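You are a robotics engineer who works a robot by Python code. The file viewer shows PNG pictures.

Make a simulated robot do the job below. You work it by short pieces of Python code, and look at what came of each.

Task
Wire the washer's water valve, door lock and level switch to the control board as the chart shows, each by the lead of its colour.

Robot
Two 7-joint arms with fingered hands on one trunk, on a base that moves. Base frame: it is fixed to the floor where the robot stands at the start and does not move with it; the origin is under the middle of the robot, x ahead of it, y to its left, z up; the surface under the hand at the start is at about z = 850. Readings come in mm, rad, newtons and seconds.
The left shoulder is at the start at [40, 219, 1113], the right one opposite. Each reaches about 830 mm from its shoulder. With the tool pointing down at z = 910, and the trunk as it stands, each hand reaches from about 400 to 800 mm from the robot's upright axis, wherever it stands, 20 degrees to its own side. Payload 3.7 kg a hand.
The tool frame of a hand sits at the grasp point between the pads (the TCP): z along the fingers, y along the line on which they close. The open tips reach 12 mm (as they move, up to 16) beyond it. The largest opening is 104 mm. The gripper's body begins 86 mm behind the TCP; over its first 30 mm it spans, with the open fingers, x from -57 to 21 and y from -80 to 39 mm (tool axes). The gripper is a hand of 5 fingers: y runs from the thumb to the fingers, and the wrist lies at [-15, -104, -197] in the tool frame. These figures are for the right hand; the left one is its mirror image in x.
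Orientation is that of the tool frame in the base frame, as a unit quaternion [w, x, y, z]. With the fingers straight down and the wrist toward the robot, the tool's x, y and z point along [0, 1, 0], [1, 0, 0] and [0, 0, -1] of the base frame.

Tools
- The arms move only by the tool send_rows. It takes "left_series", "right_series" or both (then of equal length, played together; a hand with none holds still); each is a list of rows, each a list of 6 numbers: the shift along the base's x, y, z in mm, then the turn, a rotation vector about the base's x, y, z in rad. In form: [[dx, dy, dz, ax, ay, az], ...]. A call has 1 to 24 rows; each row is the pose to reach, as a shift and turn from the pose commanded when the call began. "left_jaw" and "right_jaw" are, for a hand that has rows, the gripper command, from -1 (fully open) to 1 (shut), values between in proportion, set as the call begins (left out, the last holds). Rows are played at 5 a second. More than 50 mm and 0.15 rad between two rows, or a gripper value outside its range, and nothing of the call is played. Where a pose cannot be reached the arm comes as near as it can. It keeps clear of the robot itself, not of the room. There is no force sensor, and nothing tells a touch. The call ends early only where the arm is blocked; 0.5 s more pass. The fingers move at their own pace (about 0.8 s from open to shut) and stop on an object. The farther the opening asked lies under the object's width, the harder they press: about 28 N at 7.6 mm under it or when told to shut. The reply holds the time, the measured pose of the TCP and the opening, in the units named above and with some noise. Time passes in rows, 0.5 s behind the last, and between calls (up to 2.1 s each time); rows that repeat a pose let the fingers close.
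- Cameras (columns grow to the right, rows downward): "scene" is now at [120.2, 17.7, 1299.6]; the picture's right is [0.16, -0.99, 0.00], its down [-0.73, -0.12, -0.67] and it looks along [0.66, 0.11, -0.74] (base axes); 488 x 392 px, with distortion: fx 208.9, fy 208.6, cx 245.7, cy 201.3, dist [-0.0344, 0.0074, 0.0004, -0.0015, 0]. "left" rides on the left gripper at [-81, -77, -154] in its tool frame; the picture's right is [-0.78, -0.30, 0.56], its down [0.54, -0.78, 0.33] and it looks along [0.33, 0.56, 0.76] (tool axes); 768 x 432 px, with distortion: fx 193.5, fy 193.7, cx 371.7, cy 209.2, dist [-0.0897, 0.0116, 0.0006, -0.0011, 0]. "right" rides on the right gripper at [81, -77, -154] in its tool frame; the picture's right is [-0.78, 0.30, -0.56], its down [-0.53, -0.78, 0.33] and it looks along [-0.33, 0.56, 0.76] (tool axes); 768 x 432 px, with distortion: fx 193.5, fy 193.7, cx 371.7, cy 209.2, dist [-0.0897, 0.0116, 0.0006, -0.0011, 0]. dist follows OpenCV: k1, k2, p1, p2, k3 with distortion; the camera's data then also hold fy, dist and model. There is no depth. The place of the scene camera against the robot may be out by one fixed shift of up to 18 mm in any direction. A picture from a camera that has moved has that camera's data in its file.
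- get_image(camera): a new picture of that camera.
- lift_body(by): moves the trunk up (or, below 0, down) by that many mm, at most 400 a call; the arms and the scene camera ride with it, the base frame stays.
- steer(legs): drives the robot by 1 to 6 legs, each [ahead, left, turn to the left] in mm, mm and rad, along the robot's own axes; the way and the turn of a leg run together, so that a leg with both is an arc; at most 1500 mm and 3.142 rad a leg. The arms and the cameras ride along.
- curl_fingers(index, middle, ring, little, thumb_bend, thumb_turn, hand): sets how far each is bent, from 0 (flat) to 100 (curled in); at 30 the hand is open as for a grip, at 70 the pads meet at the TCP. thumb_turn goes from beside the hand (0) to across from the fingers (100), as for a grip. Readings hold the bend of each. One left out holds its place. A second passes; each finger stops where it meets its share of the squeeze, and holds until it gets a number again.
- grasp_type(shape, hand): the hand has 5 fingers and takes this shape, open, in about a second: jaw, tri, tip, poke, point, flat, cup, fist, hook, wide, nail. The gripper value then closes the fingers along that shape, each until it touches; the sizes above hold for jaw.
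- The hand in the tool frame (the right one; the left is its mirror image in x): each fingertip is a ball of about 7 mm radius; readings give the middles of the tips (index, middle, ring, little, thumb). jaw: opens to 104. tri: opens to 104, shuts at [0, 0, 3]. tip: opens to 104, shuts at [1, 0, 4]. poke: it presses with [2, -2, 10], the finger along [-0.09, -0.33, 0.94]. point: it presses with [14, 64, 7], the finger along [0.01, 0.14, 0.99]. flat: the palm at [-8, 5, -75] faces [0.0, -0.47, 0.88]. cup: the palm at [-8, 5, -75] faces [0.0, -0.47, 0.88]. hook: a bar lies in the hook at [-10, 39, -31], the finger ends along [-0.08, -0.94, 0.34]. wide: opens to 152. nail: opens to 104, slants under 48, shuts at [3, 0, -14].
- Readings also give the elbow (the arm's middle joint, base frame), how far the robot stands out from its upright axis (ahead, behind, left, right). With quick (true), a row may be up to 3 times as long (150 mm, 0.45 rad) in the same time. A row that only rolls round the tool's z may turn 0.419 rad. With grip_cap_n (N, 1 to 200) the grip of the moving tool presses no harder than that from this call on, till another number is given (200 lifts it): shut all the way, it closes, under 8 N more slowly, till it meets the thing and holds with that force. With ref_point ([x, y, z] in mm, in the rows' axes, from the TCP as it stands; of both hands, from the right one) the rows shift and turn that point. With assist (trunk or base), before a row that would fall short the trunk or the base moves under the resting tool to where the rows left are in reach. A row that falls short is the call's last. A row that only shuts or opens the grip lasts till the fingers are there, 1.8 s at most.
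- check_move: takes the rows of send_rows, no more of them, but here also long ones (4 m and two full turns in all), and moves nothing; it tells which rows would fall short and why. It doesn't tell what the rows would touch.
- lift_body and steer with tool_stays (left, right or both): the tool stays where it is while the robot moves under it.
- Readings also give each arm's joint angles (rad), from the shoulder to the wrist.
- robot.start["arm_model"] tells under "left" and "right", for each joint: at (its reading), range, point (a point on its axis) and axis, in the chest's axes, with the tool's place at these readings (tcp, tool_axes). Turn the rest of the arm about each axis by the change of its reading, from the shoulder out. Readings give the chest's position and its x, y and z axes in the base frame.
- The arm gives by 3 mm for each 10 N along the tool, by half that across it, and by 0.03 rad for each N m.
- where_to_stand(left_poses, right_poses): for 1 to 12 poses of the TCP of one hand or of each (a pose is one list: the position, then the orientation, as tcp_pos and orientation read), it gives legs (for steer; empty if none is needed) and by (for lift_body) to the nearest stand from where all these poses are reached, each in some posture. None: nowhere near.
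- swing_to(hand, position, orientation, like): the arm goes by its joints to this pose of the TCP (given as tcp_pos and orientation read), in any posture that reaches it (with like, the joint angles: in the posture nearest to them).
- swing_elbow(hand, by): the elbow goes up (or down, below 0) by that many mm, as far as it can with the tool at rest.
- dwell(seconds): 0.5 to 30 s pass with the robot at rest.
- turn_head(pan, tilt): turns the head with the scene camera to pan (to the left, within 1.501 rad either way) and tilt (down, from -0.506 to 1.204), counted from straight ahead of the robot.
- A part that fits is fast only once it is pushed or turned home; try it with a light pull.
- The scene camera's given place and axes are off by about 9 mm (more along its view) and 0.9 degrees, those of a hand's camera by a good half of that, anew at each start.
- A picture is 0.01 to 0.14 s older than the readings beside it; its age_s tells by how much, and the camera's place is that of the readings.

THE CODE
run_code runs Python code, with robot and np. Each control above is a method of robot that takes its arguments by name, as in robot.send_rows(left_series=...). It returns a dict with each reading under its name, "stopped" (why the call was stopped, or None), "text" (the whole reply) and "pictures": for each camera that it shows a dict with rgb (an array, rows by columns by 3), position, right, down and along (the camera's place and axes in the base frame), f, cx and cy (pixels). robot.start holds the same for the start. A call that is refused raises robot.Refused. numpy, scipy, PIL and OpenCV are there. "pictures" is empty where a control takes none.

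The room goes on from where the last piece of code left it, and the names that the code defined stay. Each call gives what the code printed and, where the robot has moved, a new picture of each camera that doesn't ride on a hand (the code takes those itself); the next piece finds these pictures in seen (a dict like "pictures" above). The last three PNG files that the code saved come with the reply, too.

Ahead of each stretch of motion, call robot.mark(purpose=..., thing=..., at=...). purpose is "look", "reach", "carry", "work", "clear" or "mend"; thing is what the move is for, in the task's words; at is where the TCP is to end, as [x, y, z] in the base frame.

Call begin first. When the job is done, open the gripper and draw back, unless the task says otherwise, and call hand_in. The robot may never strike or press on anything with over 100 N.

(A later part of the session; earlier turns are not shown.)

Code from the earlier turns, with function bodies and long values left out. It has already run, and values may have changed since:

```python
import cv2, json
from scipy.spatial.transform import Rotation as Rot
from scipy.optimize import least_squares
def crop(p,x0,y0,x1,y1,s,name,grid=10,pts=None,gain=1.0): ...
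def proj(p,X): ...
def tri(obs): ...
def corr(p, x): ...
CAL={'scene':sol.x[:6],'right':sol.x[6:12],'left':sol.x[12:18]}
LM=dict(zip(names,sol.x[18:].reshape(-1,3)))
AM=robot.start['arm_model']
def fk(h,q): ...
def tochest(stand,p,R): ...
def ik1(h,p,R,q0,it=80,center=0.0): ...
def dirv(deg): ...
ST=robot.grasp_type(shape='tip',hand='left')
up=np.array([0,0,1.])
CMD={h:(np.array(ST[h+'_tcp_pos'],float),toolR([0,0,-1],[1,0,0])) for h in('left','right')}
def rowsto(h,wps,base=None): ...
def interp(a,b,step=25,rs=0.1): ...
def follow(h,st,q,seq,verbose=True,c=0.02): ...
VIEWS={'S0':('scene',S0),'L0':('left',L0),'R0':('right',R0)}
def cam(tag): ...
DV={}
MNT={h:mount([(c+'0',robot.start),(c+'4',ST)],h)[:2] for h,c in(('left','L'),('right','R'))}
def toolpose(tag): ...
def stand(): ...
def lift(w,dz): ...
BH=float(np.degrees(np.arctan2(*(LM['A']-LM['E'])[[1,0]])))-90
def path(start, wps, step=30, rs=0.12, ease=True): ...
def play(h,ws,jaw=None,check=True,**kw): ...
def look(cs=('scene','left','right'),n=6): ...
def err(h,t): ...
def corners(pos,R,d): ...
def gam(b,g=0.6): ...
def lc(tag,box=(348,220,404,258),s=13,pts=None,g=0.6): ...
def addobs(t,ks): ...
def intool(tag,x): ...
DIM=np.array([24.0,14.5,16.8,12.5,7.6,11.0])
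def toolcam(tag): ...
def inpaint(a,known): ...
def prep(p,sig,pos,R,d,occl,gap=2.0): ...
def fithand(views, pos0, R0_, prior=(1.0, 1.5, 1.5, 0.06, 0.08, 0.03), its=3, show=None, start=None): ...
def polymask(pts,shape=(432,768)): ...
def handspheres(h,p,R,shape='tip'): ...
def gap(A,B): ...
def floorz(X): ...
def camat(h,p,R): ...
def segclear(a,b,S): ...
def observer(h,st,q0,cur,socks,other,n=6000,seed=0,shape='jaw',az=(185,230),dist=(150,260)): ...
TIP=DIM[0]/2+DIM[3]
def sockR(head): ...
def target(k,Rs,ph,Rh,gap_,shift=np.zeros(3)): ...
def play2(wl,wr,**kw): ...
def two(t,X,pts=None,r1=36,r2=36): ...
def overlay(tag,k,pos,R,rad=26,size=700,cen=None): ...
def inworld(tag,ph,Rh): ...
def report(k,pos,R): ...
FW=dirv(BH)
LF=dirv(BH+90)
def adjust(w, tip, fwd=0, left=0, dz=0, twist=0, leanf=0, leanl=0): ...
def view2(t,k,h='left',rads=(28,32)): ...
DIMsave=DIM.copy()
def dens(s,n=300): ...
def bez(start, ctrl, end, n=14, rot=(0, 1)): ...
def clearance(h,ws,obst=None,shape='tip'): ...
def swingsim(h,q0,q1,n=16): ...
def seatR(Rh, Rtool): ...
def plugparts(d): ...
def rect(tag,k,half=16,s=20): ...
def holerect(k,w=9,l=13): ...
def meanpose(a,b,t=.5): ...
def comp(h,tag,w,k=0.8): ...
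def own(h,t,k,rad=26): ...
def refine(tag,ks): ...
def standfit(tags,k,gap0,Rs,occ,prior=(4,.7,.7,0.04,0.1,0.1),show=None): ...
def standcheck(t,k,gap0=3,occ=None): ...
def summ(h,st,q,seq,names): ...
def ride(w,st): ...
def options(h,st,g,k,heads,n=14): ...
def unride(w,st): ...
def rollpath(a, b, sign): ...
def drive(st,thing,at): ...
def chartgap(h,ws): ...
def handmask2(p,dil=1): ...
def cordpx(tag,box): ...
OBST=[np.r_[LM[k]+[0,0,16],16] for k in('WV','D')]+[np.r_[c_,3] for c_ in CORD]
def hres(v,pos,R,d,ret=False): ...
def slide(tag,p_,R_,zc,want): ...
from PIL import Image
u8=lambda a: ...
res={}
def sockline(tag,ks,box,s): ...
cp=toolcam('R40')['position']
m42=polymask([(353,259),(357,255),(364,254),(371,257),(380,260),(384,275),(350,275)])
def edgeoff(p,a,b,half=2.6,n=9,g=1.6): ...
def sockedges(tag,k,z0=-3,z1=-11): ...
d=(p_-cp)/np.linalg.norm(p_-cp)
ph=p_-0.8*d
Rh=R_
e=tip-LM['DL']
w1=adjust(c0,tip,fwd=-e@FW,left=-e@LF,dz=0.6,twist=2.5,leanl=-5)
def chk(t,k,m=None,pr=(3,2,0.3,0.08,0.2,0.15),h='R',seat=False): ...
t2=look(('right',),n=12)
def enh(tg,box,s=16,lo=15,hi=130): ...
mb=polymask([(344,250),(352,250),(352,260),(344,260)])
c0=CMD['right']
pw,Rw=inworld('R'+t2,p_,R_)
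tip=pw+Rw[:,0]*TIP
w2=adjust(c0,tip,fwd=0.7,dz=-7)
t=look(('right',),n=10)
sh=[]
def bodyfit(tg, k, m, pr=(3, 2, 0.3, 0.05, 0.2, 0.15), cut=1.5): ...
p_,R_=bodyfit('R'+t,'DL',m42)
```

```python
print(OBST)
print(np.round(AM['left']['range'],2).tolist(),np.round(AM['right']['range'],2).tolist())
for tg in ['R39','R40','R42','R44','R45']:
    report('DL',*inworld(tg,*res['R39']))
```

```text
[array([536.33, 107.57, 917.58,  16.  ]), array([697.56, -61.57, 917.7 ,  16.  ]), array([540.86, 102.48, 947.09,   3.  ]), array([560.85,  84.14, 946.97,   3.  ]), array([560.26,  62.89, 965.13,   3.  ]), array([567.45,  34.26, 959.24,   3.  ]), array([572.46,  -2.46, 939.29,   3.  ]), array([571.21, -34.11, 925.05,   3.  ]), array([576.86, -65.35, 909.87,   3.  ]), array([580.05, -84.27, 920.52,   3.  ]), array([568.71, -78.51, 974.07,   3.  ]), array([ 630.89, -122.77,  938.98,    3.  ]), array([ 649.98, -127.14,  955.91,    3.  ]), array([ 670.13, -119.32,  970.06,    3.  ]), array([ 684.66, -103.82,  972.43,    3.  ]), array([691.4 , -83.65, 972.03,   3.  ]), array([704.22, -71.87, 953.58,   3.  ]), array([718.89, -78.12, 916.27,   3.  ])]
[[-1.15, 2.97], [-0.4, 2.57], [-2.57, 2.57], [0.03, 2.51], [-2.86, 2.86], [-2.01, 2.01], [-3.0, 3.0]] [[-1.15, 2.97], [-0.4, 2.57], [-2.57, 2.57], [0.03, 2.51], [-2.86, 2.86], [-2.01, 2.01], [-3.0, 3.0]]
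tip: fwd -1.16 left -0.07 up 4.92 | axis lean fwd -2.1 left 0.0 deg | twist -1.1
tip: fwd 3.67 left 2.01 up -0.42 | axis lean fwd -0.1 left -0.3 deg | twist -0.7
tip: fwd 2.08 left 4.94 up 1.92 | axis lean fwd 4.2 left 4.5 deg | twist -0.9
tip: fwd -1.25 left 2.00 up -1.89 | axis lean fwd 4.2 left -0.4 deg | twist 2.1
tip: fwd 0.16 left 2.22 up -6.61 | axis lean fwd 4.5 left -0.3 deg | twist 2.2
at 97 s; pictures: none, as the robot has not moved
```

```python
def armspheres(h,st,q):
    _,_,pts,_=fk(h,q);Rz=Rot.from_euler('z',st[2]).as_matrix();W=pts@Rz.T+[st[0],st[1],st[3]]
    e,w_,s=W[3],W[5],W[1]
    return np.array([np.r_[w_+(e-w_)*u,48+12*u] for u in np.linspace(0,1,9)]+[np.r_[e+(s-e)*u,60] for u in np.linspace(0.2,1,5)])
def obs2(h,st,q0,cur,tgt,O,azs,n=20000,seed=0,dist=(130,230),els=(10,45),spread=.7,nmax=60,extra=None):
    rng=np.random.default_rng(seed);out=[];OB=np.array(OBST if extra is None else list(OBST)+list(extra),float)
    for i in range(n):
        lo,hi=azs[rng.integers(len(azs))];a=rng.uniform(lo,hi);el=np.radians(rng.uniform(*els));dd=rng.uniform(*dist)
        cpos=tgt+dd*(dirv(a)*np.cos(el)+up*np.sin(el));R=Rot.from_rotvec(rng.normal(0,spread,3)).as_matrix()@cur[1];p=cpos-R@MNT[h][0]
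        S=handspheres(h,p,R)
        if (S[:,2]-S[:,3]-floorz(S)).min()<25 or gap(S,O)<35 or gap(S,OB)<25:continue
        if (( (S[:,:2]-LM['C'][:2])@FW[:2]>-45-S[:,3])&(abs((S[:,:2]-LM['C'][:2])@LF[:2])<140+S[:,3])&(S[:,2]-S[:,3]<930)).any():continue
        if chartgap(h,[(p,R)])[0]<35 and p[1]<220:continue
        c=camat(h,p,R);d=tgt-c['position'];d/=np.linalg.norm(d);uv=proj(c,tgt)[0]
        if d@c['along']<.55 or not(40<uv[0]<728 and 35<uv[1]<397) or segclear(c['position'],tgt+8*up,np.vstack([S[:20],S[22:]]))<12 or segclear(c['position'],tgt+5*up,O)<2:continue
        Sc_=np.array([tochest(st,s[:3],R)[0] for s in S])
        if ((Sc_[:,0]-S[:,3]<165)&(np.abs(Sc_[:,1])-S[:,3]<190)).any():continue
        q=q0;mm=9
        for w in interp(cur,(p,R),90,.35):q,e,m,pts=ik1(h,*tochest(st,*w),q,14,0.02);mm=min(mm,m)
        if e>3 or mm<.15:continue
        A=armspheres(h,st,q)
        if gap(A,O)<35 or (A[:,2]-A[:,3]).min()<900:continue
        ang=np.linalg.norm(Rot.from_matrix(R@cur[1].T).as_rotvec());across=abs(np.cos(np.radians(a-BH)))
        sens=across*193/dd/(d@c['along'])**.7
        out.append((1.2/sens+ang*.4+el*.5-min(mm,.4),p,R,a,np.degrees(el),dd,ang,mm,q,uv,min(gap(S,O),gap(A,O))))
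        if len(out)>=nmax:break
    return sorted(out,key=lambda o:o[0])
st=stand();qr=np.array(ST['right_joint angles']);ql=np.array(ST['left_joint angles'])
O=np.vstack([handspheres('right',*CMD['right']),armspheres('right',st,qr)])
print(np.round(O[[19,20,22,30]]))
import time;t0=time.time()
cands=obs2('left',st,ql,CMD['left'],LM['DL'],O,[(0,62),(150,215)],n=40000)
print(time.time()-t0,len(cands))
for o in cands[:10]:print(np.round(o[0],2),np.round(o[1]),'az %.0f el %.0f d %.0f ang %.2f m %.2f'%o[3:8],np.round(o[8],1),np.round(o[9]),round(o[10]),np.round(o[2][:,2],2))
```

```text
[[ 413.   70. 1037.   48.]
 [ 443.  103.  938.   22.]
 [ 407.   70. 1041.   48.]
 [ 473. -164. 1205.   60.]]
20.01862144470215 57
0.96 [ 631. -128. 1024.] az 44 el 26 d 144 ang 0.86 m 0.37 [ 1.  -0.  -0.7  0.7  2.2 -1.5 -2.4] [574. 136.] 52 [-0.12 -0.94 -0.31]
0.99 [ 628. -121. 1025.] az 48 el 26 d 145 ang 0.79 m 0.42 [ 0.8  0.1 -0.7  1.1  2.1 -1.3 -2.5] [514.  85.] 36 [ 0.12 -0.96 -0.24]
0.99 [ 619. -124. 1040.] az 45 el 29 d 143 ang 0.95 m 0.35 [ 1.  -0.1 -0.7  0.7  2.3 -1.6 -2.4] [611. 165.] 49 [-0.21 -0.94 -0.26]
1.03 [ 691.  -98. 1035.] az 41 el 17 d 182 ang 0.88 m 0.37 [ 0.9  0.  -0.5  0.8  2.1 -1.5 -2.6] [519.  38.] 76 [ 0.14 -0.98 -0.17]
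1.06 [ 626. -117. 1036.] az 37 el 20 d 148 ang 0.98 m 0.27 [ 0.9 -0.  -0.6  0.9  2.1 -1.5 -2.7] [502.  60.] 40 [-0.01 -1.   -0.1 ]
1.08 [ 664.  -97. 1028.] az 57 el 21 d 149 ang 0.99 m 0.40 [ 0.8  0.  -0.5  0.9  2.2 -1.4 -2.3] [596. 155.] 52 [ 0.04 -0.97 -0.23]
1.21 [ 592.  -78. 1069.] az 56 el 28 d 162 ang 1.03 m 0.38 [ 0.8  0.1 -0.6  1.1  2.3 -1.6 -2.5] [608. 170.] 52 [-0.16 -0.98 -0.1 ]
1.24 [ 685.  -82. 1060.] az 44 el 25 d 211 ang 0.83 m 0.43 [ 1.   0.1 -0.6  0.9  2.2 -1.5 -2.5] [550.  75.] 90 [ 0.07 -0.97 -0.23]
1.25 [ 604. -113. 1028.] az 61 el 34 d 150 ang 0.79 m 0.43 [ 0.9  0.1 -0.7  1.1  2.2 -1.4 -2.2] [572. 209.] 39 [-0.1  -0.92 -0.39]
1.25 [ 652. -109. 1022.] az 39 el 23 d 186 ang 0.80 m 0.31 [ 0.9  0.1 -0.7  1.   2.  -1.4 -2.7] [459.  71.] 43 [ 0.09 -0.96 -0.26]
at 97 s; pictures: none, as the robot has not moved
```

```python
def obscost(h,st,q0,cur,tgt,O,p,R,OB,verbose=False,azref=BH):
    S=handspheres(h,p,R);c=camat(h,p,R);d=tgt-c['position'];dd=np.linalg.norm(d);d/=dd
    if d@c['along']<.5:return 99,q0
    uv=proj(c,tgt)[0];el=np.degrees(np.arcsin(-d[2]));az=np.degrees(np.arctan2(-d[1],-d[0]))
    q,e,m,pts=ik1(h,*tochest(st,p,R),q0,10,0.02);A=armspheres(h,st,q)
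    pen=lambda v,lo,s:max(0,lo-v)/s
    low=(S[:,2]-S[:,3]-np.maximum(floorz(S),np.where(((S[:,:2]-LM['C'][:2])@FW[:2]>-45-S[:,3])&(abs((S[:,:2]-LM['C'][:2])@LF[:2])<140+S[:,3]),905,0))).min()
    P=pen(low,30,5)+pen(gap(S,O),50,10)+pen(gap(A,O),50,10)+pen(gap(S,OB),30,10)+(pen(chartgap(h,[(p,R)])[0],45,10) if p[1]<220 else 0)+pen(min(uv[0],768-uv[0],uv[1],432-uv[1]),65,15)
    P+=pen(segclear(c['position'],tgt+8*up,np.vstack([S[:20],S[22:]])),20,5)+pen(segclear(c['position'],tgt+8*up,O),2,2)+pen(m,.3,.1)+e/3+pen(el,13,4)
    sens=abs(np.cos(np.radians(az-azref)))*193/dd/(d@c['along'])**.7;ang=np.linalg.norm(Rot.from_matrix(R@cur[1].T).as_rotvec())
    if verbose:print(np.round(p),'az %.0f el %.0f d %.0f ang %.2f m %.2f sens %.2f pen %.2f'%(az,el,dd,ang,m,sens,P),np.round(uv),np.round(q,1),'gaps',round(low),round(gap(S,O)),round(gap(A,O)),round(gap(S,OB)))
    return P+1.2/sens+.3*ang+el/100+np.linalg.norm(p-cur[0])/600,q
def obsopt(h,st,cur,tgt,O,o,n=900,OB=None,azref=BH):
    OB=np.array(OBST,float) if OB is None else OB
    rng=np.random.default_rng(1);p,R,q=o[1],o[2],o[8];best,q=obscost(h,st,q,cur,tgt,O,p,R,OB,azref=azref)
    for i in range(n):
        s=10**rng.uniform(-1,0);cp_=p+R@MNT[h][0]+rng.normal(0,20*s,3);R2=Rot.from_rotvec(rng.normal(0,.15*s,3)).as_matrix()@R;p2=cp_-R2@MNT[h][0]
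        v,q2=obscost(h,st,q,cur,tgt,O,p2,R2,OB,azref=azref)
        if v<best:best,p,R,q=v,p2,R2,q2
    obscost(h,st,q,cur,tgt,O,p,R,OB,True,azref=azref);return best,p,R,q
oo=[obsopt('left',st,CMD['left'],LM['DL'],O,cands[i]) for i in (0,3,7)]
b=min(oo,key=lambda o:o[0]);wo=(b[1],b[2])
ws=path(CMD['left'],bez(CMD['left'],[[650,330,1060],[wo[0][0]+10,120,1065]],wo,n=20,rot=(0,.85)),step=42,rs=.13)
q=ql
for w_ in ws:
    q,e,m,pts=ik1('left',*tochest(st,*w_),q,14,.02);S=handspheres('left',*w_)
    print(np.round(w_[0]),'gapR',round(gap(S,O)),round(gap(armspheres('left',st,q),O)),'low/obst',clearance('left',[w_]),'chart',chartgap('left',[w_]),'m %.2f'%m,'cam',np.round(S[20,:3]))
print(robot.check_move(left_series=rowsto('left',ws))['text'][:400])
```

```text
[ 636.  -99. 1058.] az 47 el 21 d 146 ang 1.12 m 0.35 sens 1.78 pen 0.00 [644. 156.] [ 0.9 -0.  -0.5  0.7  2.3 -1.7 -2.4] gaps 30 55 77 53
[ 632.  -87. 1072.] az 46 el 21 d 148 ang 1.13 m 0.37 sens 1.75 pen 0.00 [609.  69.] [ 0.8  0.  -0.4  1.   2.2 -1.6 -2.6] gaps 30 55 86 75
[ 646. -101. 1059.] az 48 el 22 d 142 ang 1.03 m 0.43 sens 1.77 pen 0.00 [608.  70.] [ 0.8  0.  -0.5  1.   2.2 -1.4 -2.5] gaps 30 51 85 62
[ 573.  390. 1026.] gapR 279 230 low/obst [(165, 272)] chart [161] m 0.39 cam [ 557.  565. 1099.]
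[ 596.  358. 1037.] gapR 266 230 low/obst [(175, 250)] chart [138] m 0.40 cam [ 585.  540. 1092.]
[ 613.  321. 1044.] gapR 247 230 low/obst [(182, 227)] chart [118] m 0.39 cam [ 607.  508. 1077.]
[ 626.  282. 1050.] gapR 225 230 low/obst [(186, 204)] chart [101] m 0.38 cam [ 623.  473. 1060.]
[ 634.  242. 1054.] gapR 194 230 low/obst [(169, 180)] chart [87] m 0.38 cam [ 635.  432. 1041.]
[ 641.  202. 1057.] gapR 163 228 low/obst [(147, 161)] chart [77] m 0.39 cam [ 644.  389. 1022.]
[ 645.  161. 1059.] gapR 135 219 low/obst [(133, 143)] chart [70] m 0.41 cam [ 651.  343. 1005.]
[ 647.  120. 1060.] gapR 112 205 low/obst [(118, 125)] chart [67] m 0.43 cam [655. 296. 990.]
[ 649.   79. 1061.] gapR 94 189 low/obst [(105, 117)] chart [67] m 0.45 cam [657. 249. 977.]
[ 649.   37. 1061.] gapR 79 168 low/obst [(40, 114)] chart [71] m 0.47 cam [658. 203. 967.]
[ 649.   -4. 1061.] gapR 70 141 low/obst [(32, 97)] chart [77] m 0.49 cam [658. 157. 959.]
[ 648.  -45. 1060.] gapR 60 117 low/obst [(32, 77)] chart [89] m 0.53 cam [657. 116. 959.]
[ 646.  -86. 1059.] gapR 57 95 low/obst [(31, 66)] chart [101] m 0.45 cam [655.  75. 958.]
[ 646. -101. 1059.] gapR 51 85 low/obst [(30, 62)] chart [106] m 0.42 cam [655.  60. 957.]
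every row is in reach
left fingertips at the last pose, as now bent (base frame): [[627.0, -106.0, 1071.0], [649.0, -53.0, 1067.0], [659.0, -44.0, 1080.0], [666.0, -37.0, 1090.0], [665.0, -100.0, 1047.0]]
at 97 s; pictures: scene
```

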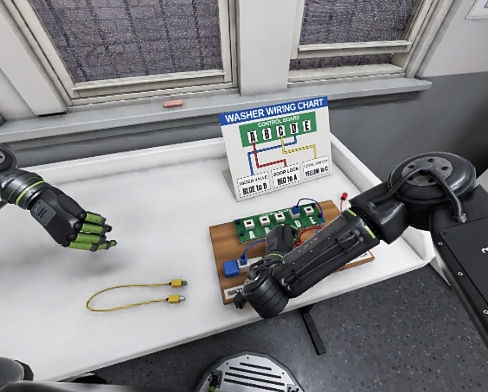

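```python
wo=lift(wo,6)
ws=path(CMD['left'],bez(CMD['left'],[[650,330,1064],[wo[0][0]+10,120,1071]],wo,n=20,rot=(0,.85)),step=42,rs=.13)
c0=CMD['right'];wr=[lift(c0,-(-min(8,4*(i+1)))) for i in range(len(ws))]
robot.mark(purpose='mend',thing='red plug, door lock socket',at=[float(v) for v in wr[-1][0]])
play2(ws,wr)
t=look(n=8);err('right',t);err('left',t)
Image.fromarray(cv2.resize(u8(VIEWS['L'+t][1]['rgb']),None,fx=1.8,fy=1.8,interpolation=cv2.INTER_CUBIC)).save('b.png')
pw,Rw=inworld('R'+t,ph,Rh)
Image.fromarray(np.hstack([overlay('L'+t,None,None,Rw,50,cen=LM['DL']+14*up),overlay('L'+t,'DL',pw,Rw,50,cen=LM['DL']+14*up)])).save('c.png')
p_,R_=bodyfit('R'+t,'DL',m42)
```

```text
t 100.1 stopped None base [166.3, 109.2, -0.207] chest [171.8, 107.2, 1212.4]
left [644.7, -99.1, 1065.3] [0.585, 0.649, -0.327, 0.36] w 29.8 q [0.815, 0.127, -0.656, 1.1, 2.356, -1.299, -2.564] tips [0.4, 22.1, 4.5] [0.1, -23.0, 3.4]
right [568.2, -38.1, 927.9] [0.392, 0.549, 0.703, -0.227] w 1.9 q [1.592, 0.0, -2.206, 2.054, 0.546, -1.941, 1.429] tips [11.2, 5.0, 3.9] [-9.5, -7.9, 0.8]
actual-cmd [-1.88  1.32  0.92] rot(mrad) [-3.84 -1.65  0.35]
actual-cmd [-1.22  3.02  0.11] rot(mrad) [5.54 1.82 0.99]
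shift [ 0.49  1.84 -0.06] rot deg [ -2.21   6.31 -44.9 ] sd [0.36 0.55 0.3 ] [1.79 2.81 1.35] rms 0.94
tip: fwd 15.23 left -3.23 up 6.15 | axis lean fwd 42.4 left -6.4 deg | twist 5.3
body foot: fwd 6.0 left -1.8 gap 14.5
at 100 s; pictures: scene, b.png, c.png, a.png
```

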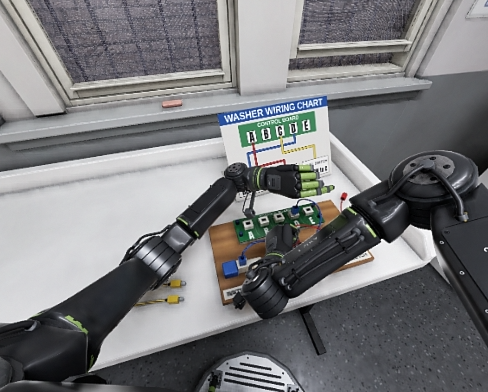

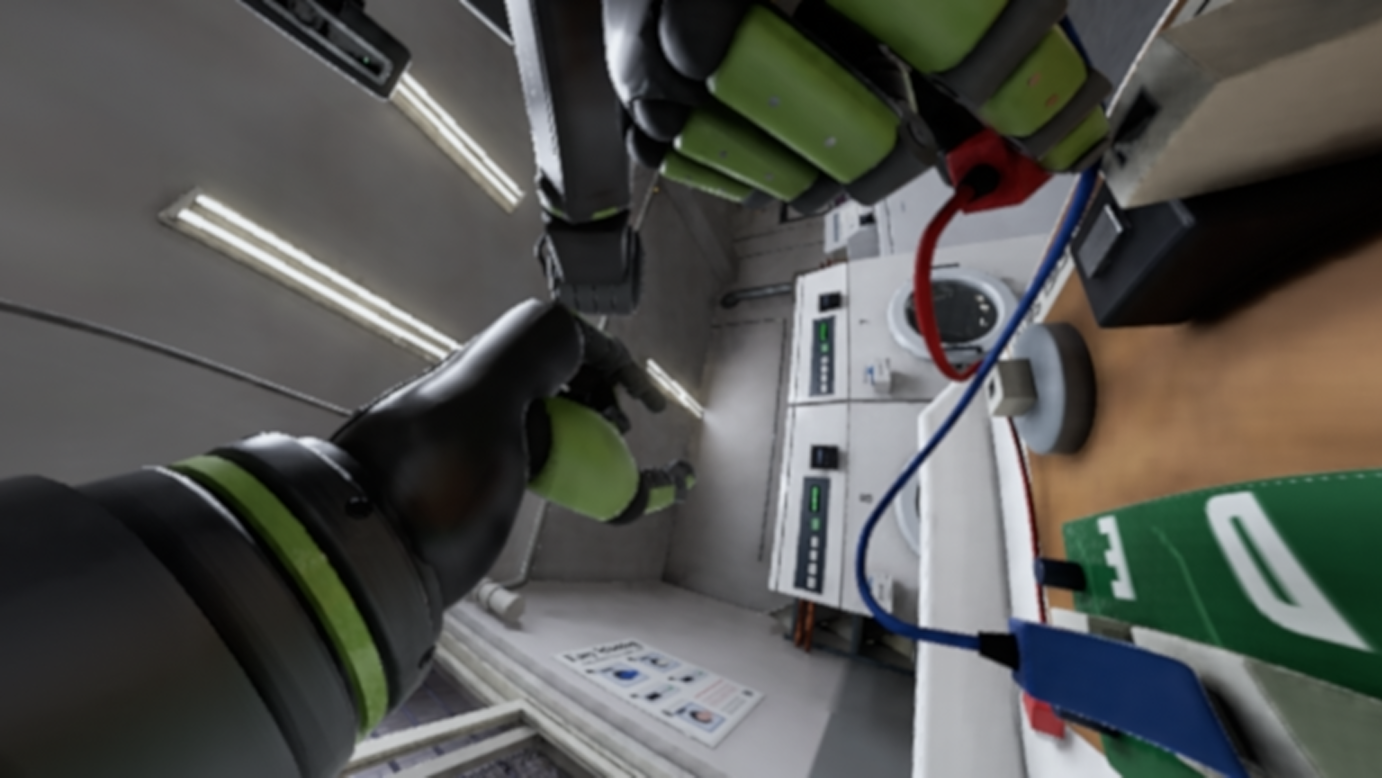

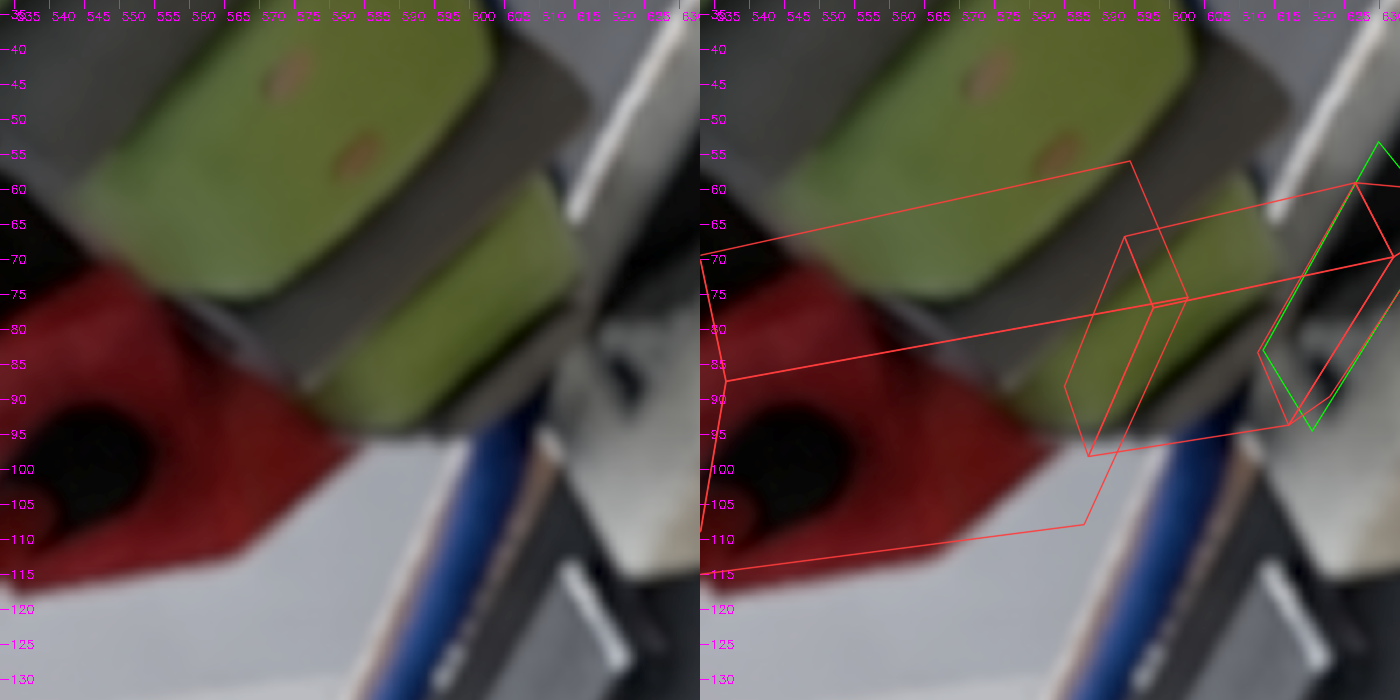

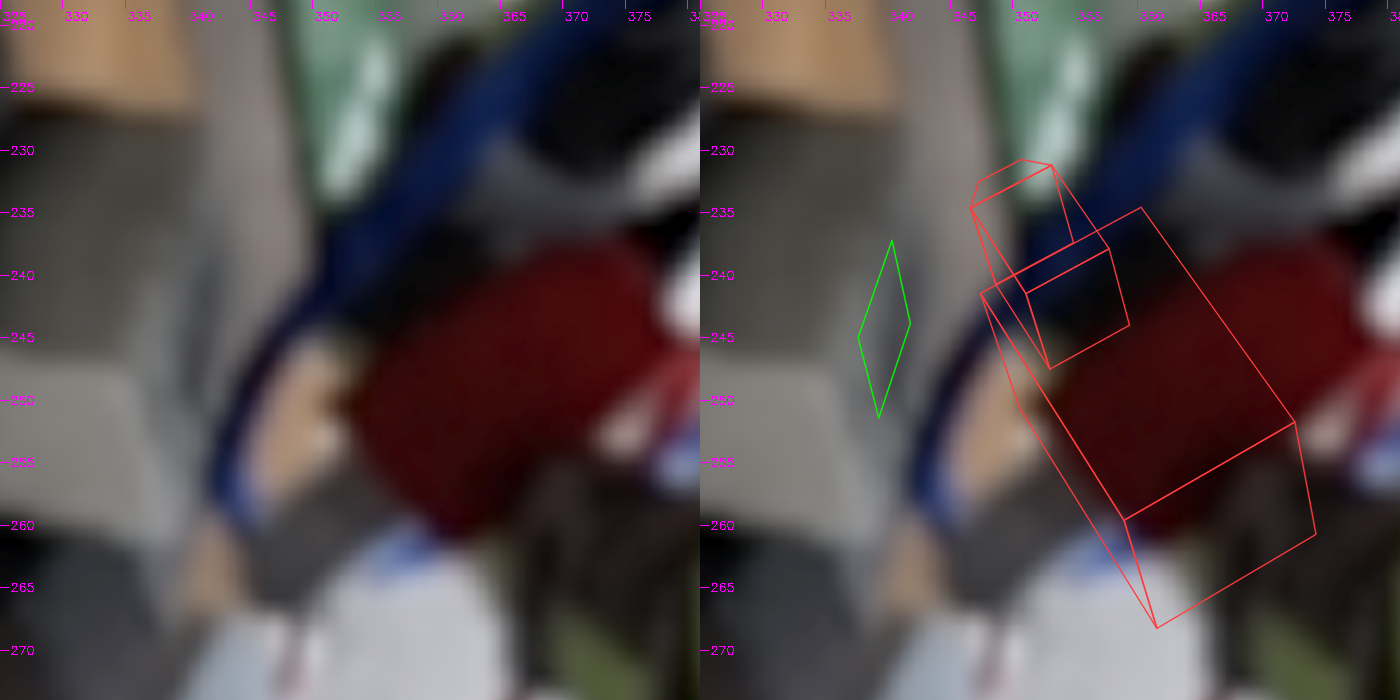

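```python
tg='L'+t
a=gam(crop(VIEWS[tg][1],590,15,680,125,8,None,grid=10),0.6)
Image.fromarray(np.hstack([a,sockline(tg,['DL'],(590,15,680,125),8)])).save('a.png')
Image.fromarray(lc('R'+t,(325,205,415,285),11)).save('b.png')
print(ST['right_bend'],ST['right_fingertips'])
Image.fromarray(gam(crop(VIEWS[tg][1],470,0,680,230,4.5,None,grid=20),0.7)).save('c.png')
```

```text
[69.0, 100.0, 100.0, 100.0, 68.0, 100.0] [[11.2, 5.0, 3.9], [-7.8, -1.5, -59.0], [-24.7, -3.8, -66.2], [-37.5, -4.5, -70.9], [-9.5, -7.9, 0.8]]
at 100 s; pictures: a.png, b.png, c.png
```

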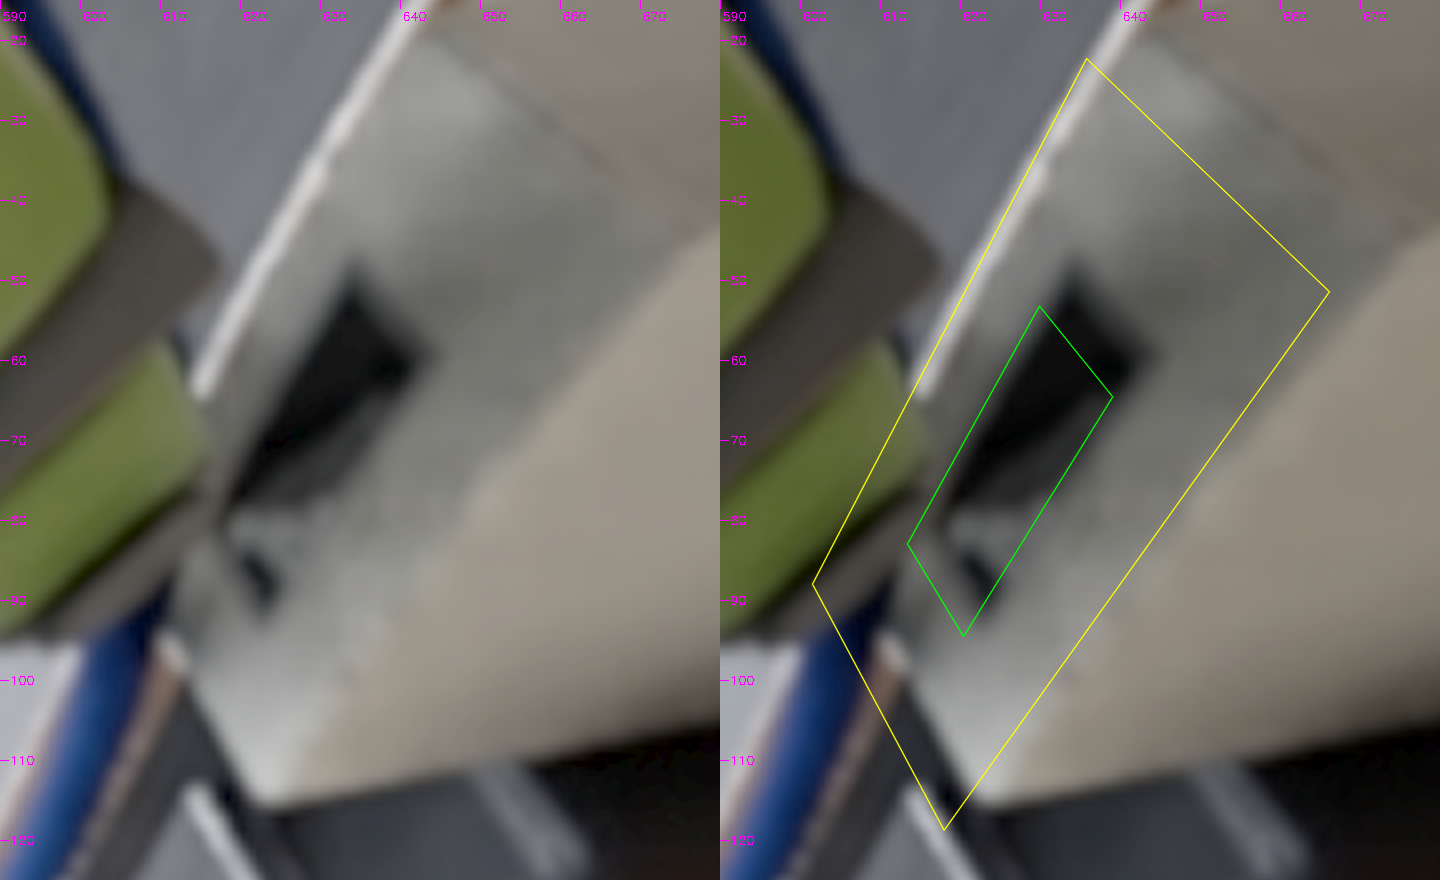

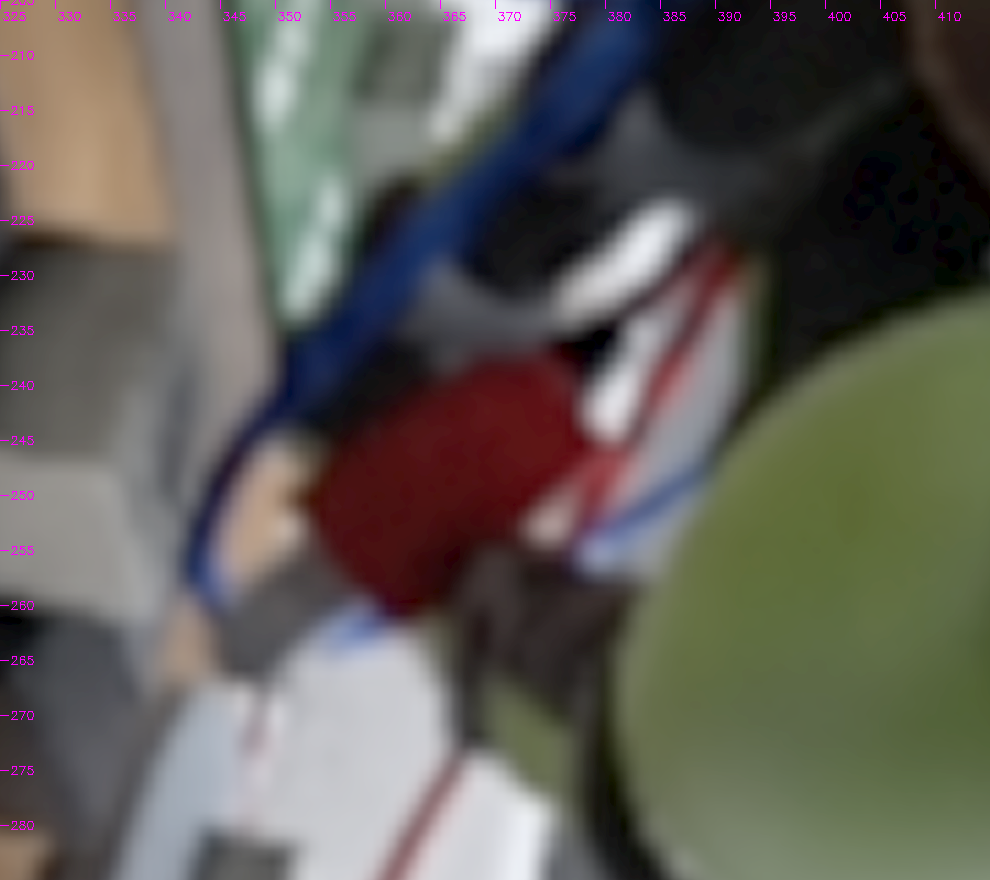

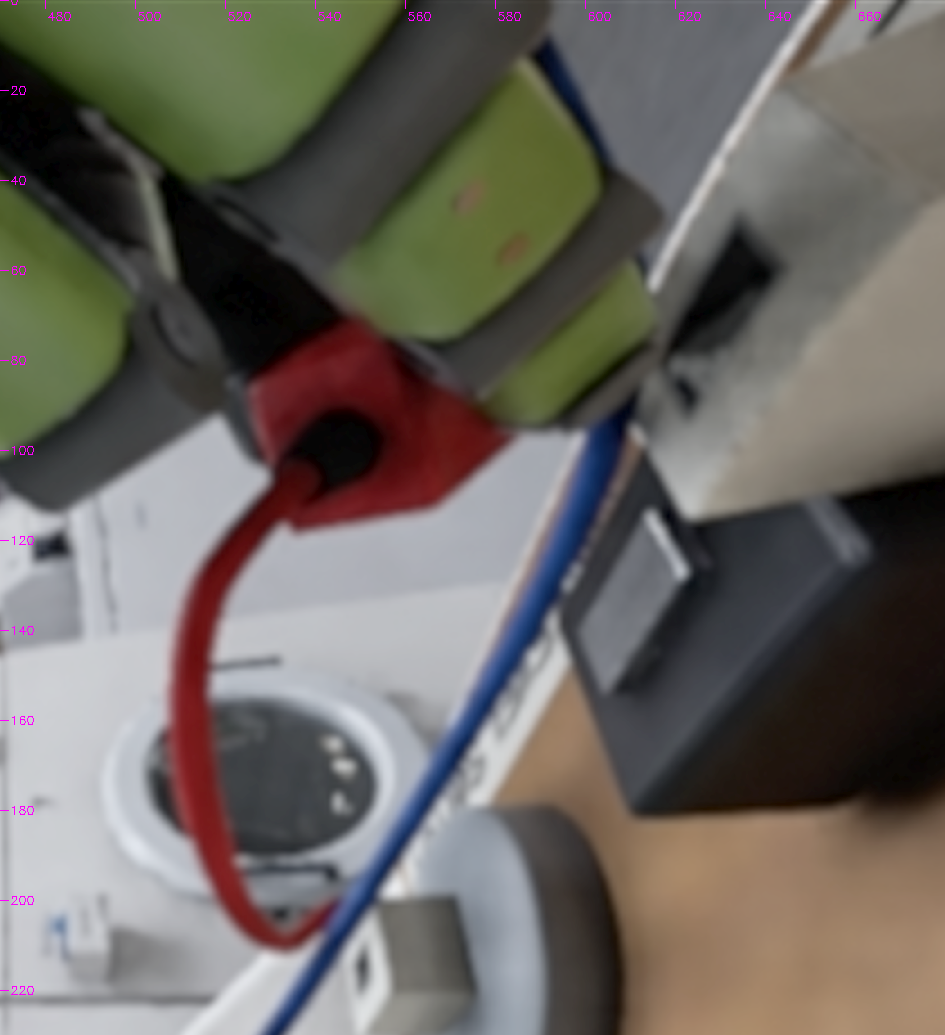

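```python
def rel(X,k='DL'):
    d=np.atleast_2d(X)-LM[k];return np.round(np.c_[d@FW,d@LF,d[:,2]],1)
cL=cam('L'+t);cR=cam('R'+t)
# shift the left camera so that the socket's corners agree
Lc=[(644.5,17.5),(678.5,44),(623,115.5)];H=holerect('DL',24,28);print(np.round(proj(cL,H),1))
def fixcam(tag,X,uv,s=(0.9,0.003)):
    cn,p=VIEWS[tag]
    def f(x):return np.r_[((proj(corr(p,CAL[cn]+x),X)-np.array(uv))/0.7).ravel(),x[:3]/s[0],x[3:]/s[1]]
    r=least_squares(f,np.zeros(6),x_scale=[1,1,1,.003,.003,.003]);DV[tag]=r.x;print('dv',np.round(r.x[:3],2),np.round(r.x[3:]*1000,1),'res',np.round(r.fun[:-6]*.7,1))
Hh=holerect('DL');print(np.round(proj(cL,Hh),1))
fixcam('L'+t,[H[3],H[0],H[1],Hh[3],Hh[0],Hh[2]],Lc+[(634,47.5),(643.5,59.5),(617,81)])
cL=cam('L'+t)
Lp=np.array([(590,8),(598,24),(604,36),(610,60),(607,90),(602,103),(592,125),(580,148),(565,175),(548,203),(532,228),(505,262),(487,290),(479,315)],float)
Rp=np.array([(383,207),(375,215),(365,226),(357,234),(350,240.5),(345,247),(342.5,254),(343.5,259),(355,263),(362,260.5),(380,254),(388,248.5)],float)
dens=lambda P:np.vstack([np.linspace(a,b,12,endpoint=False) for a,b in zip(P[:-1],P[1:])])
Ld=dens(Lp)
for u,v in Rp:
    best=[]
    for a,b in Ld:
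        X,e=tri([(cR,u,v),(cL,a,b)]);best.append((np.abs(e).sum(),X))
    e=np.array([b[0] for b in best]);ii=[i for i in range(len(e)) if e[i]<2.5 and e[i]<=e[max(0,i-5):i+6].min()]
    print((u,v),[rel(best[i][1])[0].tolist() for i in ii])
tp,tR=toolpose('R'+t);print('tips',rel(tp+np.array(ST['right_fingertips'])@tR.T))
print('plug top',rel(tri([(cR,376,239.5),(cL,547,97)])[0]))
```

```text
[[666.1  51.4]
 [618.  118.7]
 [601.5  88. ]
 [635.8  22.3]]
[[639.   64.5]
 [620.4  94.5]
 [613.4  82.9]
 [629.9  53.2]]
dv [-0.17  0.53  1.71] [1.  0.7 0.5] res [-1.4 -1.5 -1.9  0.5 -0.7  0.7  1.9  1.   2.3  0.3  0.6 -1.2]
(np.float64(383.0), np.float64(207.0)) [[55.8, 2.4, 35.1]]
(np.float64(375.0), np.float64(215.0)) [[43.6, 0.7, 27.9]]
(np.float64(365.0), np.float64(226.0)) [[29.0, -2.6, 19.6]]
(np.float64(357.0), np.float64(234.0)) [[-1.4, 27.1, 19.6], [17.4, -3.0, 13.4]]
(np.float64(350.0), np.float64(240.5)) [[-3.2, 16.9, 12.9], [7.5, -1.8, 8.5]]
(np.float64(345.0), np.float64(247.0)) [[-5.9, 7.8, 7.9], [-2.0, 0.4, 6.1]]
(np.float64(342.5), np.float64(254.0)) [[-15.2, 11.5, 8.6], [-3.6, -12.8, 2.4]]
(np.float64(343.5), np.float64(259.0)) [[-22.9, 18.5, 12.6], [-3.5, -24.9, 2.1]]
(np.float64(355.0), np.float64(263.0)) [[9.1, -58.7, 10.0]]
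(np.float64(362.0), np.float64(260.5)) [[18.9, -68.8, 16.5]]
(np.float64(380.0), np.float64(254.0)) [[47.4, -96.6, 37.0]]
(np.float64(388.0), np.float64(248.5)) [[62.6, -102.9, 47.9]]
tips [[  5.1   6.3  16.7]
 [-10.4  44.7  68.1]
 [-14.4  40.1  85.6]
 [-16.2  36.2  98.6]
 [ -9.   -4.6  33.6]]
plug top [[10.8  3.9 33.9]]
at 100 s; pictures: none, as the robot has not moved
```

```python
c0=CMD['right'];w1=(c0[0]+19*up-27*FW,c0[1])
print(follow('right',stand(),np.array(ST['right_joint angles']),[c0,w1],False)[-1])
print(gap(np.vstack([handspheres('right',*w1)]),np.vstack([handspheres('left',*CMD['left']),armspheres('left',stand(),np.array(ST['left_joint angles']))])))
robot.mark(purpose='mend',thing='red plug',at=[float(v) for v in w1[0]])
play('right',path(c0,bez(c0,[c0[0]+20*up],w1,n=8),step=12))
r=play('right',[w1]*4,jaw=1,grip_cap_n=6)
t=look(n=8);err('right',t)
Image.fromarray(lc('R'+t,(325,205,415,285),10)).save('b.png')
Image.fromarray(gam(crop(VIEWS['L'+t][1],470,0,700,200,5,None,grid=20),0.7)).save('c.png')
```

```text
(np.float64(0.18941834557052273), np.float64(6.712194116950936e-13), array([ 1.84, -0.16, -2.35,  2.15,  0.8 , -1.8 ,  1.7 ]))
61.71459264726259
t 102.1 stopped None base [166.4, 109.2, -0.207] chest [170.6, 107.0, 1213.5]
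right [542.7, -42.8, 948.9] [0.391, 0.55, 0.702, -0.227] w 1.9 q [1.618, 0.012, -2.178, 2.166, 0.585, -2.023, 1.466] tips [11.2, 5.0, 3.9] [-9.5, -7.9, 0.8]
t 103.4 stopped None base [166.4, 109.2, -0.207] chest [170.6, 107.0, 1213.5]
right [542.7, -42.8, 948.9] [0.392, 0.549, 0.703, -0.227] w 0.2 q [1.618, 0.012, -2.178, 2.166, 0.585, -2.023, 1.466] tips [1.1, 9.7, 5.1] [-3.2, -15.7, 3.7]
actual-cmd [0.4  1.78 2.12] rot(mrad) [-2.59 -0.7   0.69]
at 104 s; pictures: scene, b.png, c.png
```

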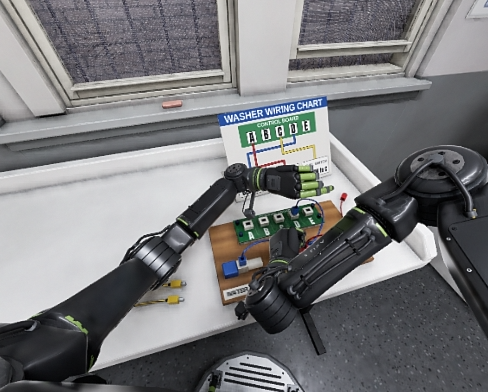

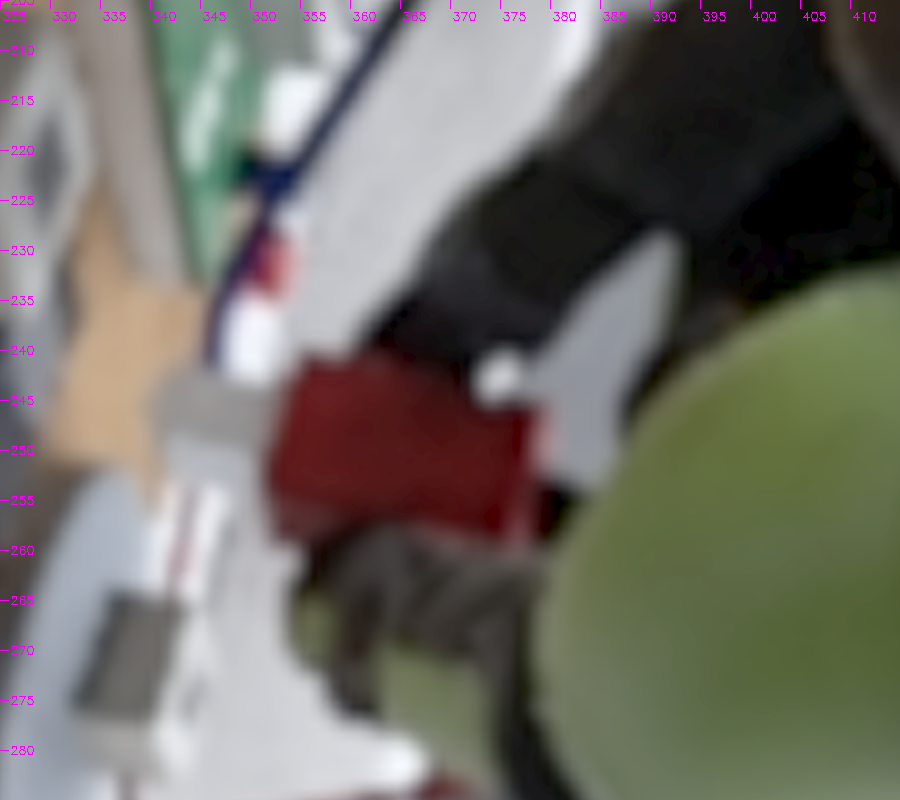

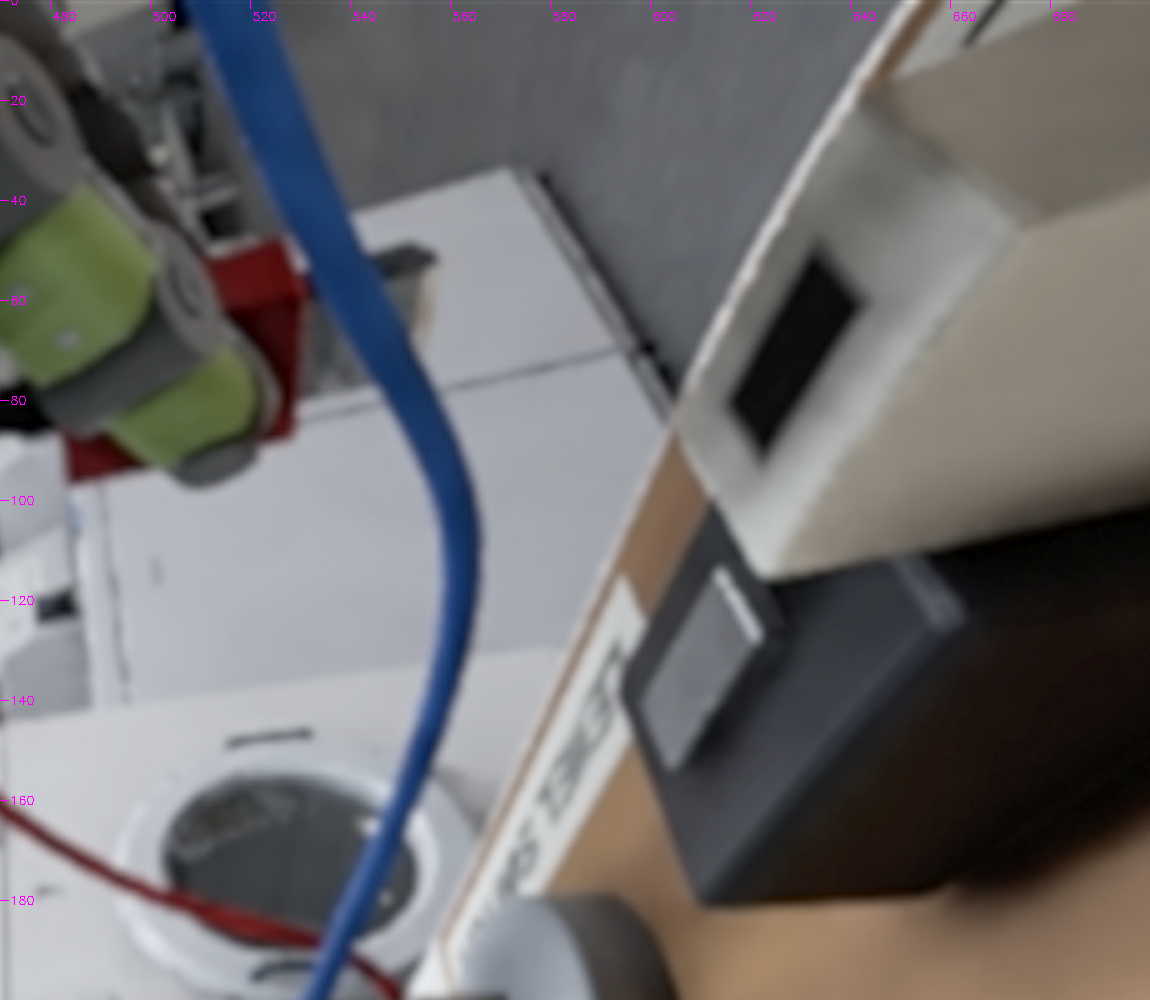

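```python
print(t)
def edgecam(tag,segs,s=(0.9,0.003),its=3,half=3.0,extra=None):
    # fit the camera's pose to straight edges given in the base frame
    cn,p=VIEWS[tag];x=DV.get(tag,np.zeros(6)).copy()
    for it in range(its):
        c=corr(p,CAL[cn]+x);ob=[]
        for a,b in segs:
            o,nv,pt,g=edgeoff(c,a,b,half=half if it==0 else 2.4)
            ob.append((pt,nv,(a+b)/2,g))
        def f(x_):
            c=corr(p,CAL[cn]+x_);r=[(proj(c,m)[0]-pt)@nv/0.4 for pt,nv,m,g in ob]
            return np.r_[r,x_[:3]/s[0],x_[3:]/s[1]]
        r=least_squares(f,x,x_scale=[1,1,1,.003,.003,.003]);x=r.x
    DV[tag]=x;print(tag,'dv',np.round(x[:3],2),np.round(x[3:]*1000,1),'res px',np.round(r.fun[:-6]*.4,1),'str',np.round([o[3] for o in ob],2))
def rectsegs(H,idx=(0,1,2,3),f=.2):return [(H[i]+f*(H[(i+1)%4]-H[i]),H[i]+(1-f)*(H[(i+1)%4]-H[i])) for i in idx]
def vertsegs(H,idx,z0=-3,z1=-11):return [(H[i]+z0*up,H[i]+z1*up) for i in idx]
DV['L47']=DV['L46'].copy()
H=holerect('DL',24,28)
edgecam('L47',rectsegs(holerect('DL')))
for sg in rectsegs(H)+vertsegs(H,(0,1,3)):print(np.round(edgeoff(cam('L47'),*sg,half=5)[0],2),end=' ')
print()
edgecam('R47',vertsegs(H,(0,2,3))+rectsegs(H,(2,3)))
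Image.fromarray(np.hstack([sockline('L47',['DL'],(590,10,685,125),7),sockline('R47',['DL'],(305,195,355,245),16.1)[:805]])).save('a.png')
Image.fromarray(gam(crop(VIEWS['L47'][1],470,30,570,110,12,None,grid=10),0.6)).save('c.png')
```

```text
47
L47 dv [ 1.17 -0.06  1.98] [-1.4  1.7  0.4] res px [0.9 1.5 0.9 1. ] str [0.11 0.13 0.08 0.07]
-0.44 1.5 0.2 1.17 4.85 -1.16 -1.35 
R47 dv [-0.28 -0.12 -0.38] [ 0.  -0.9  0.2] res px [ 0.4 -0.4  0.  -0.1  0.1] str [0.16 0.13 0.09 0.14 0.15]
at 104 s; pictures: a.png, c.png
```

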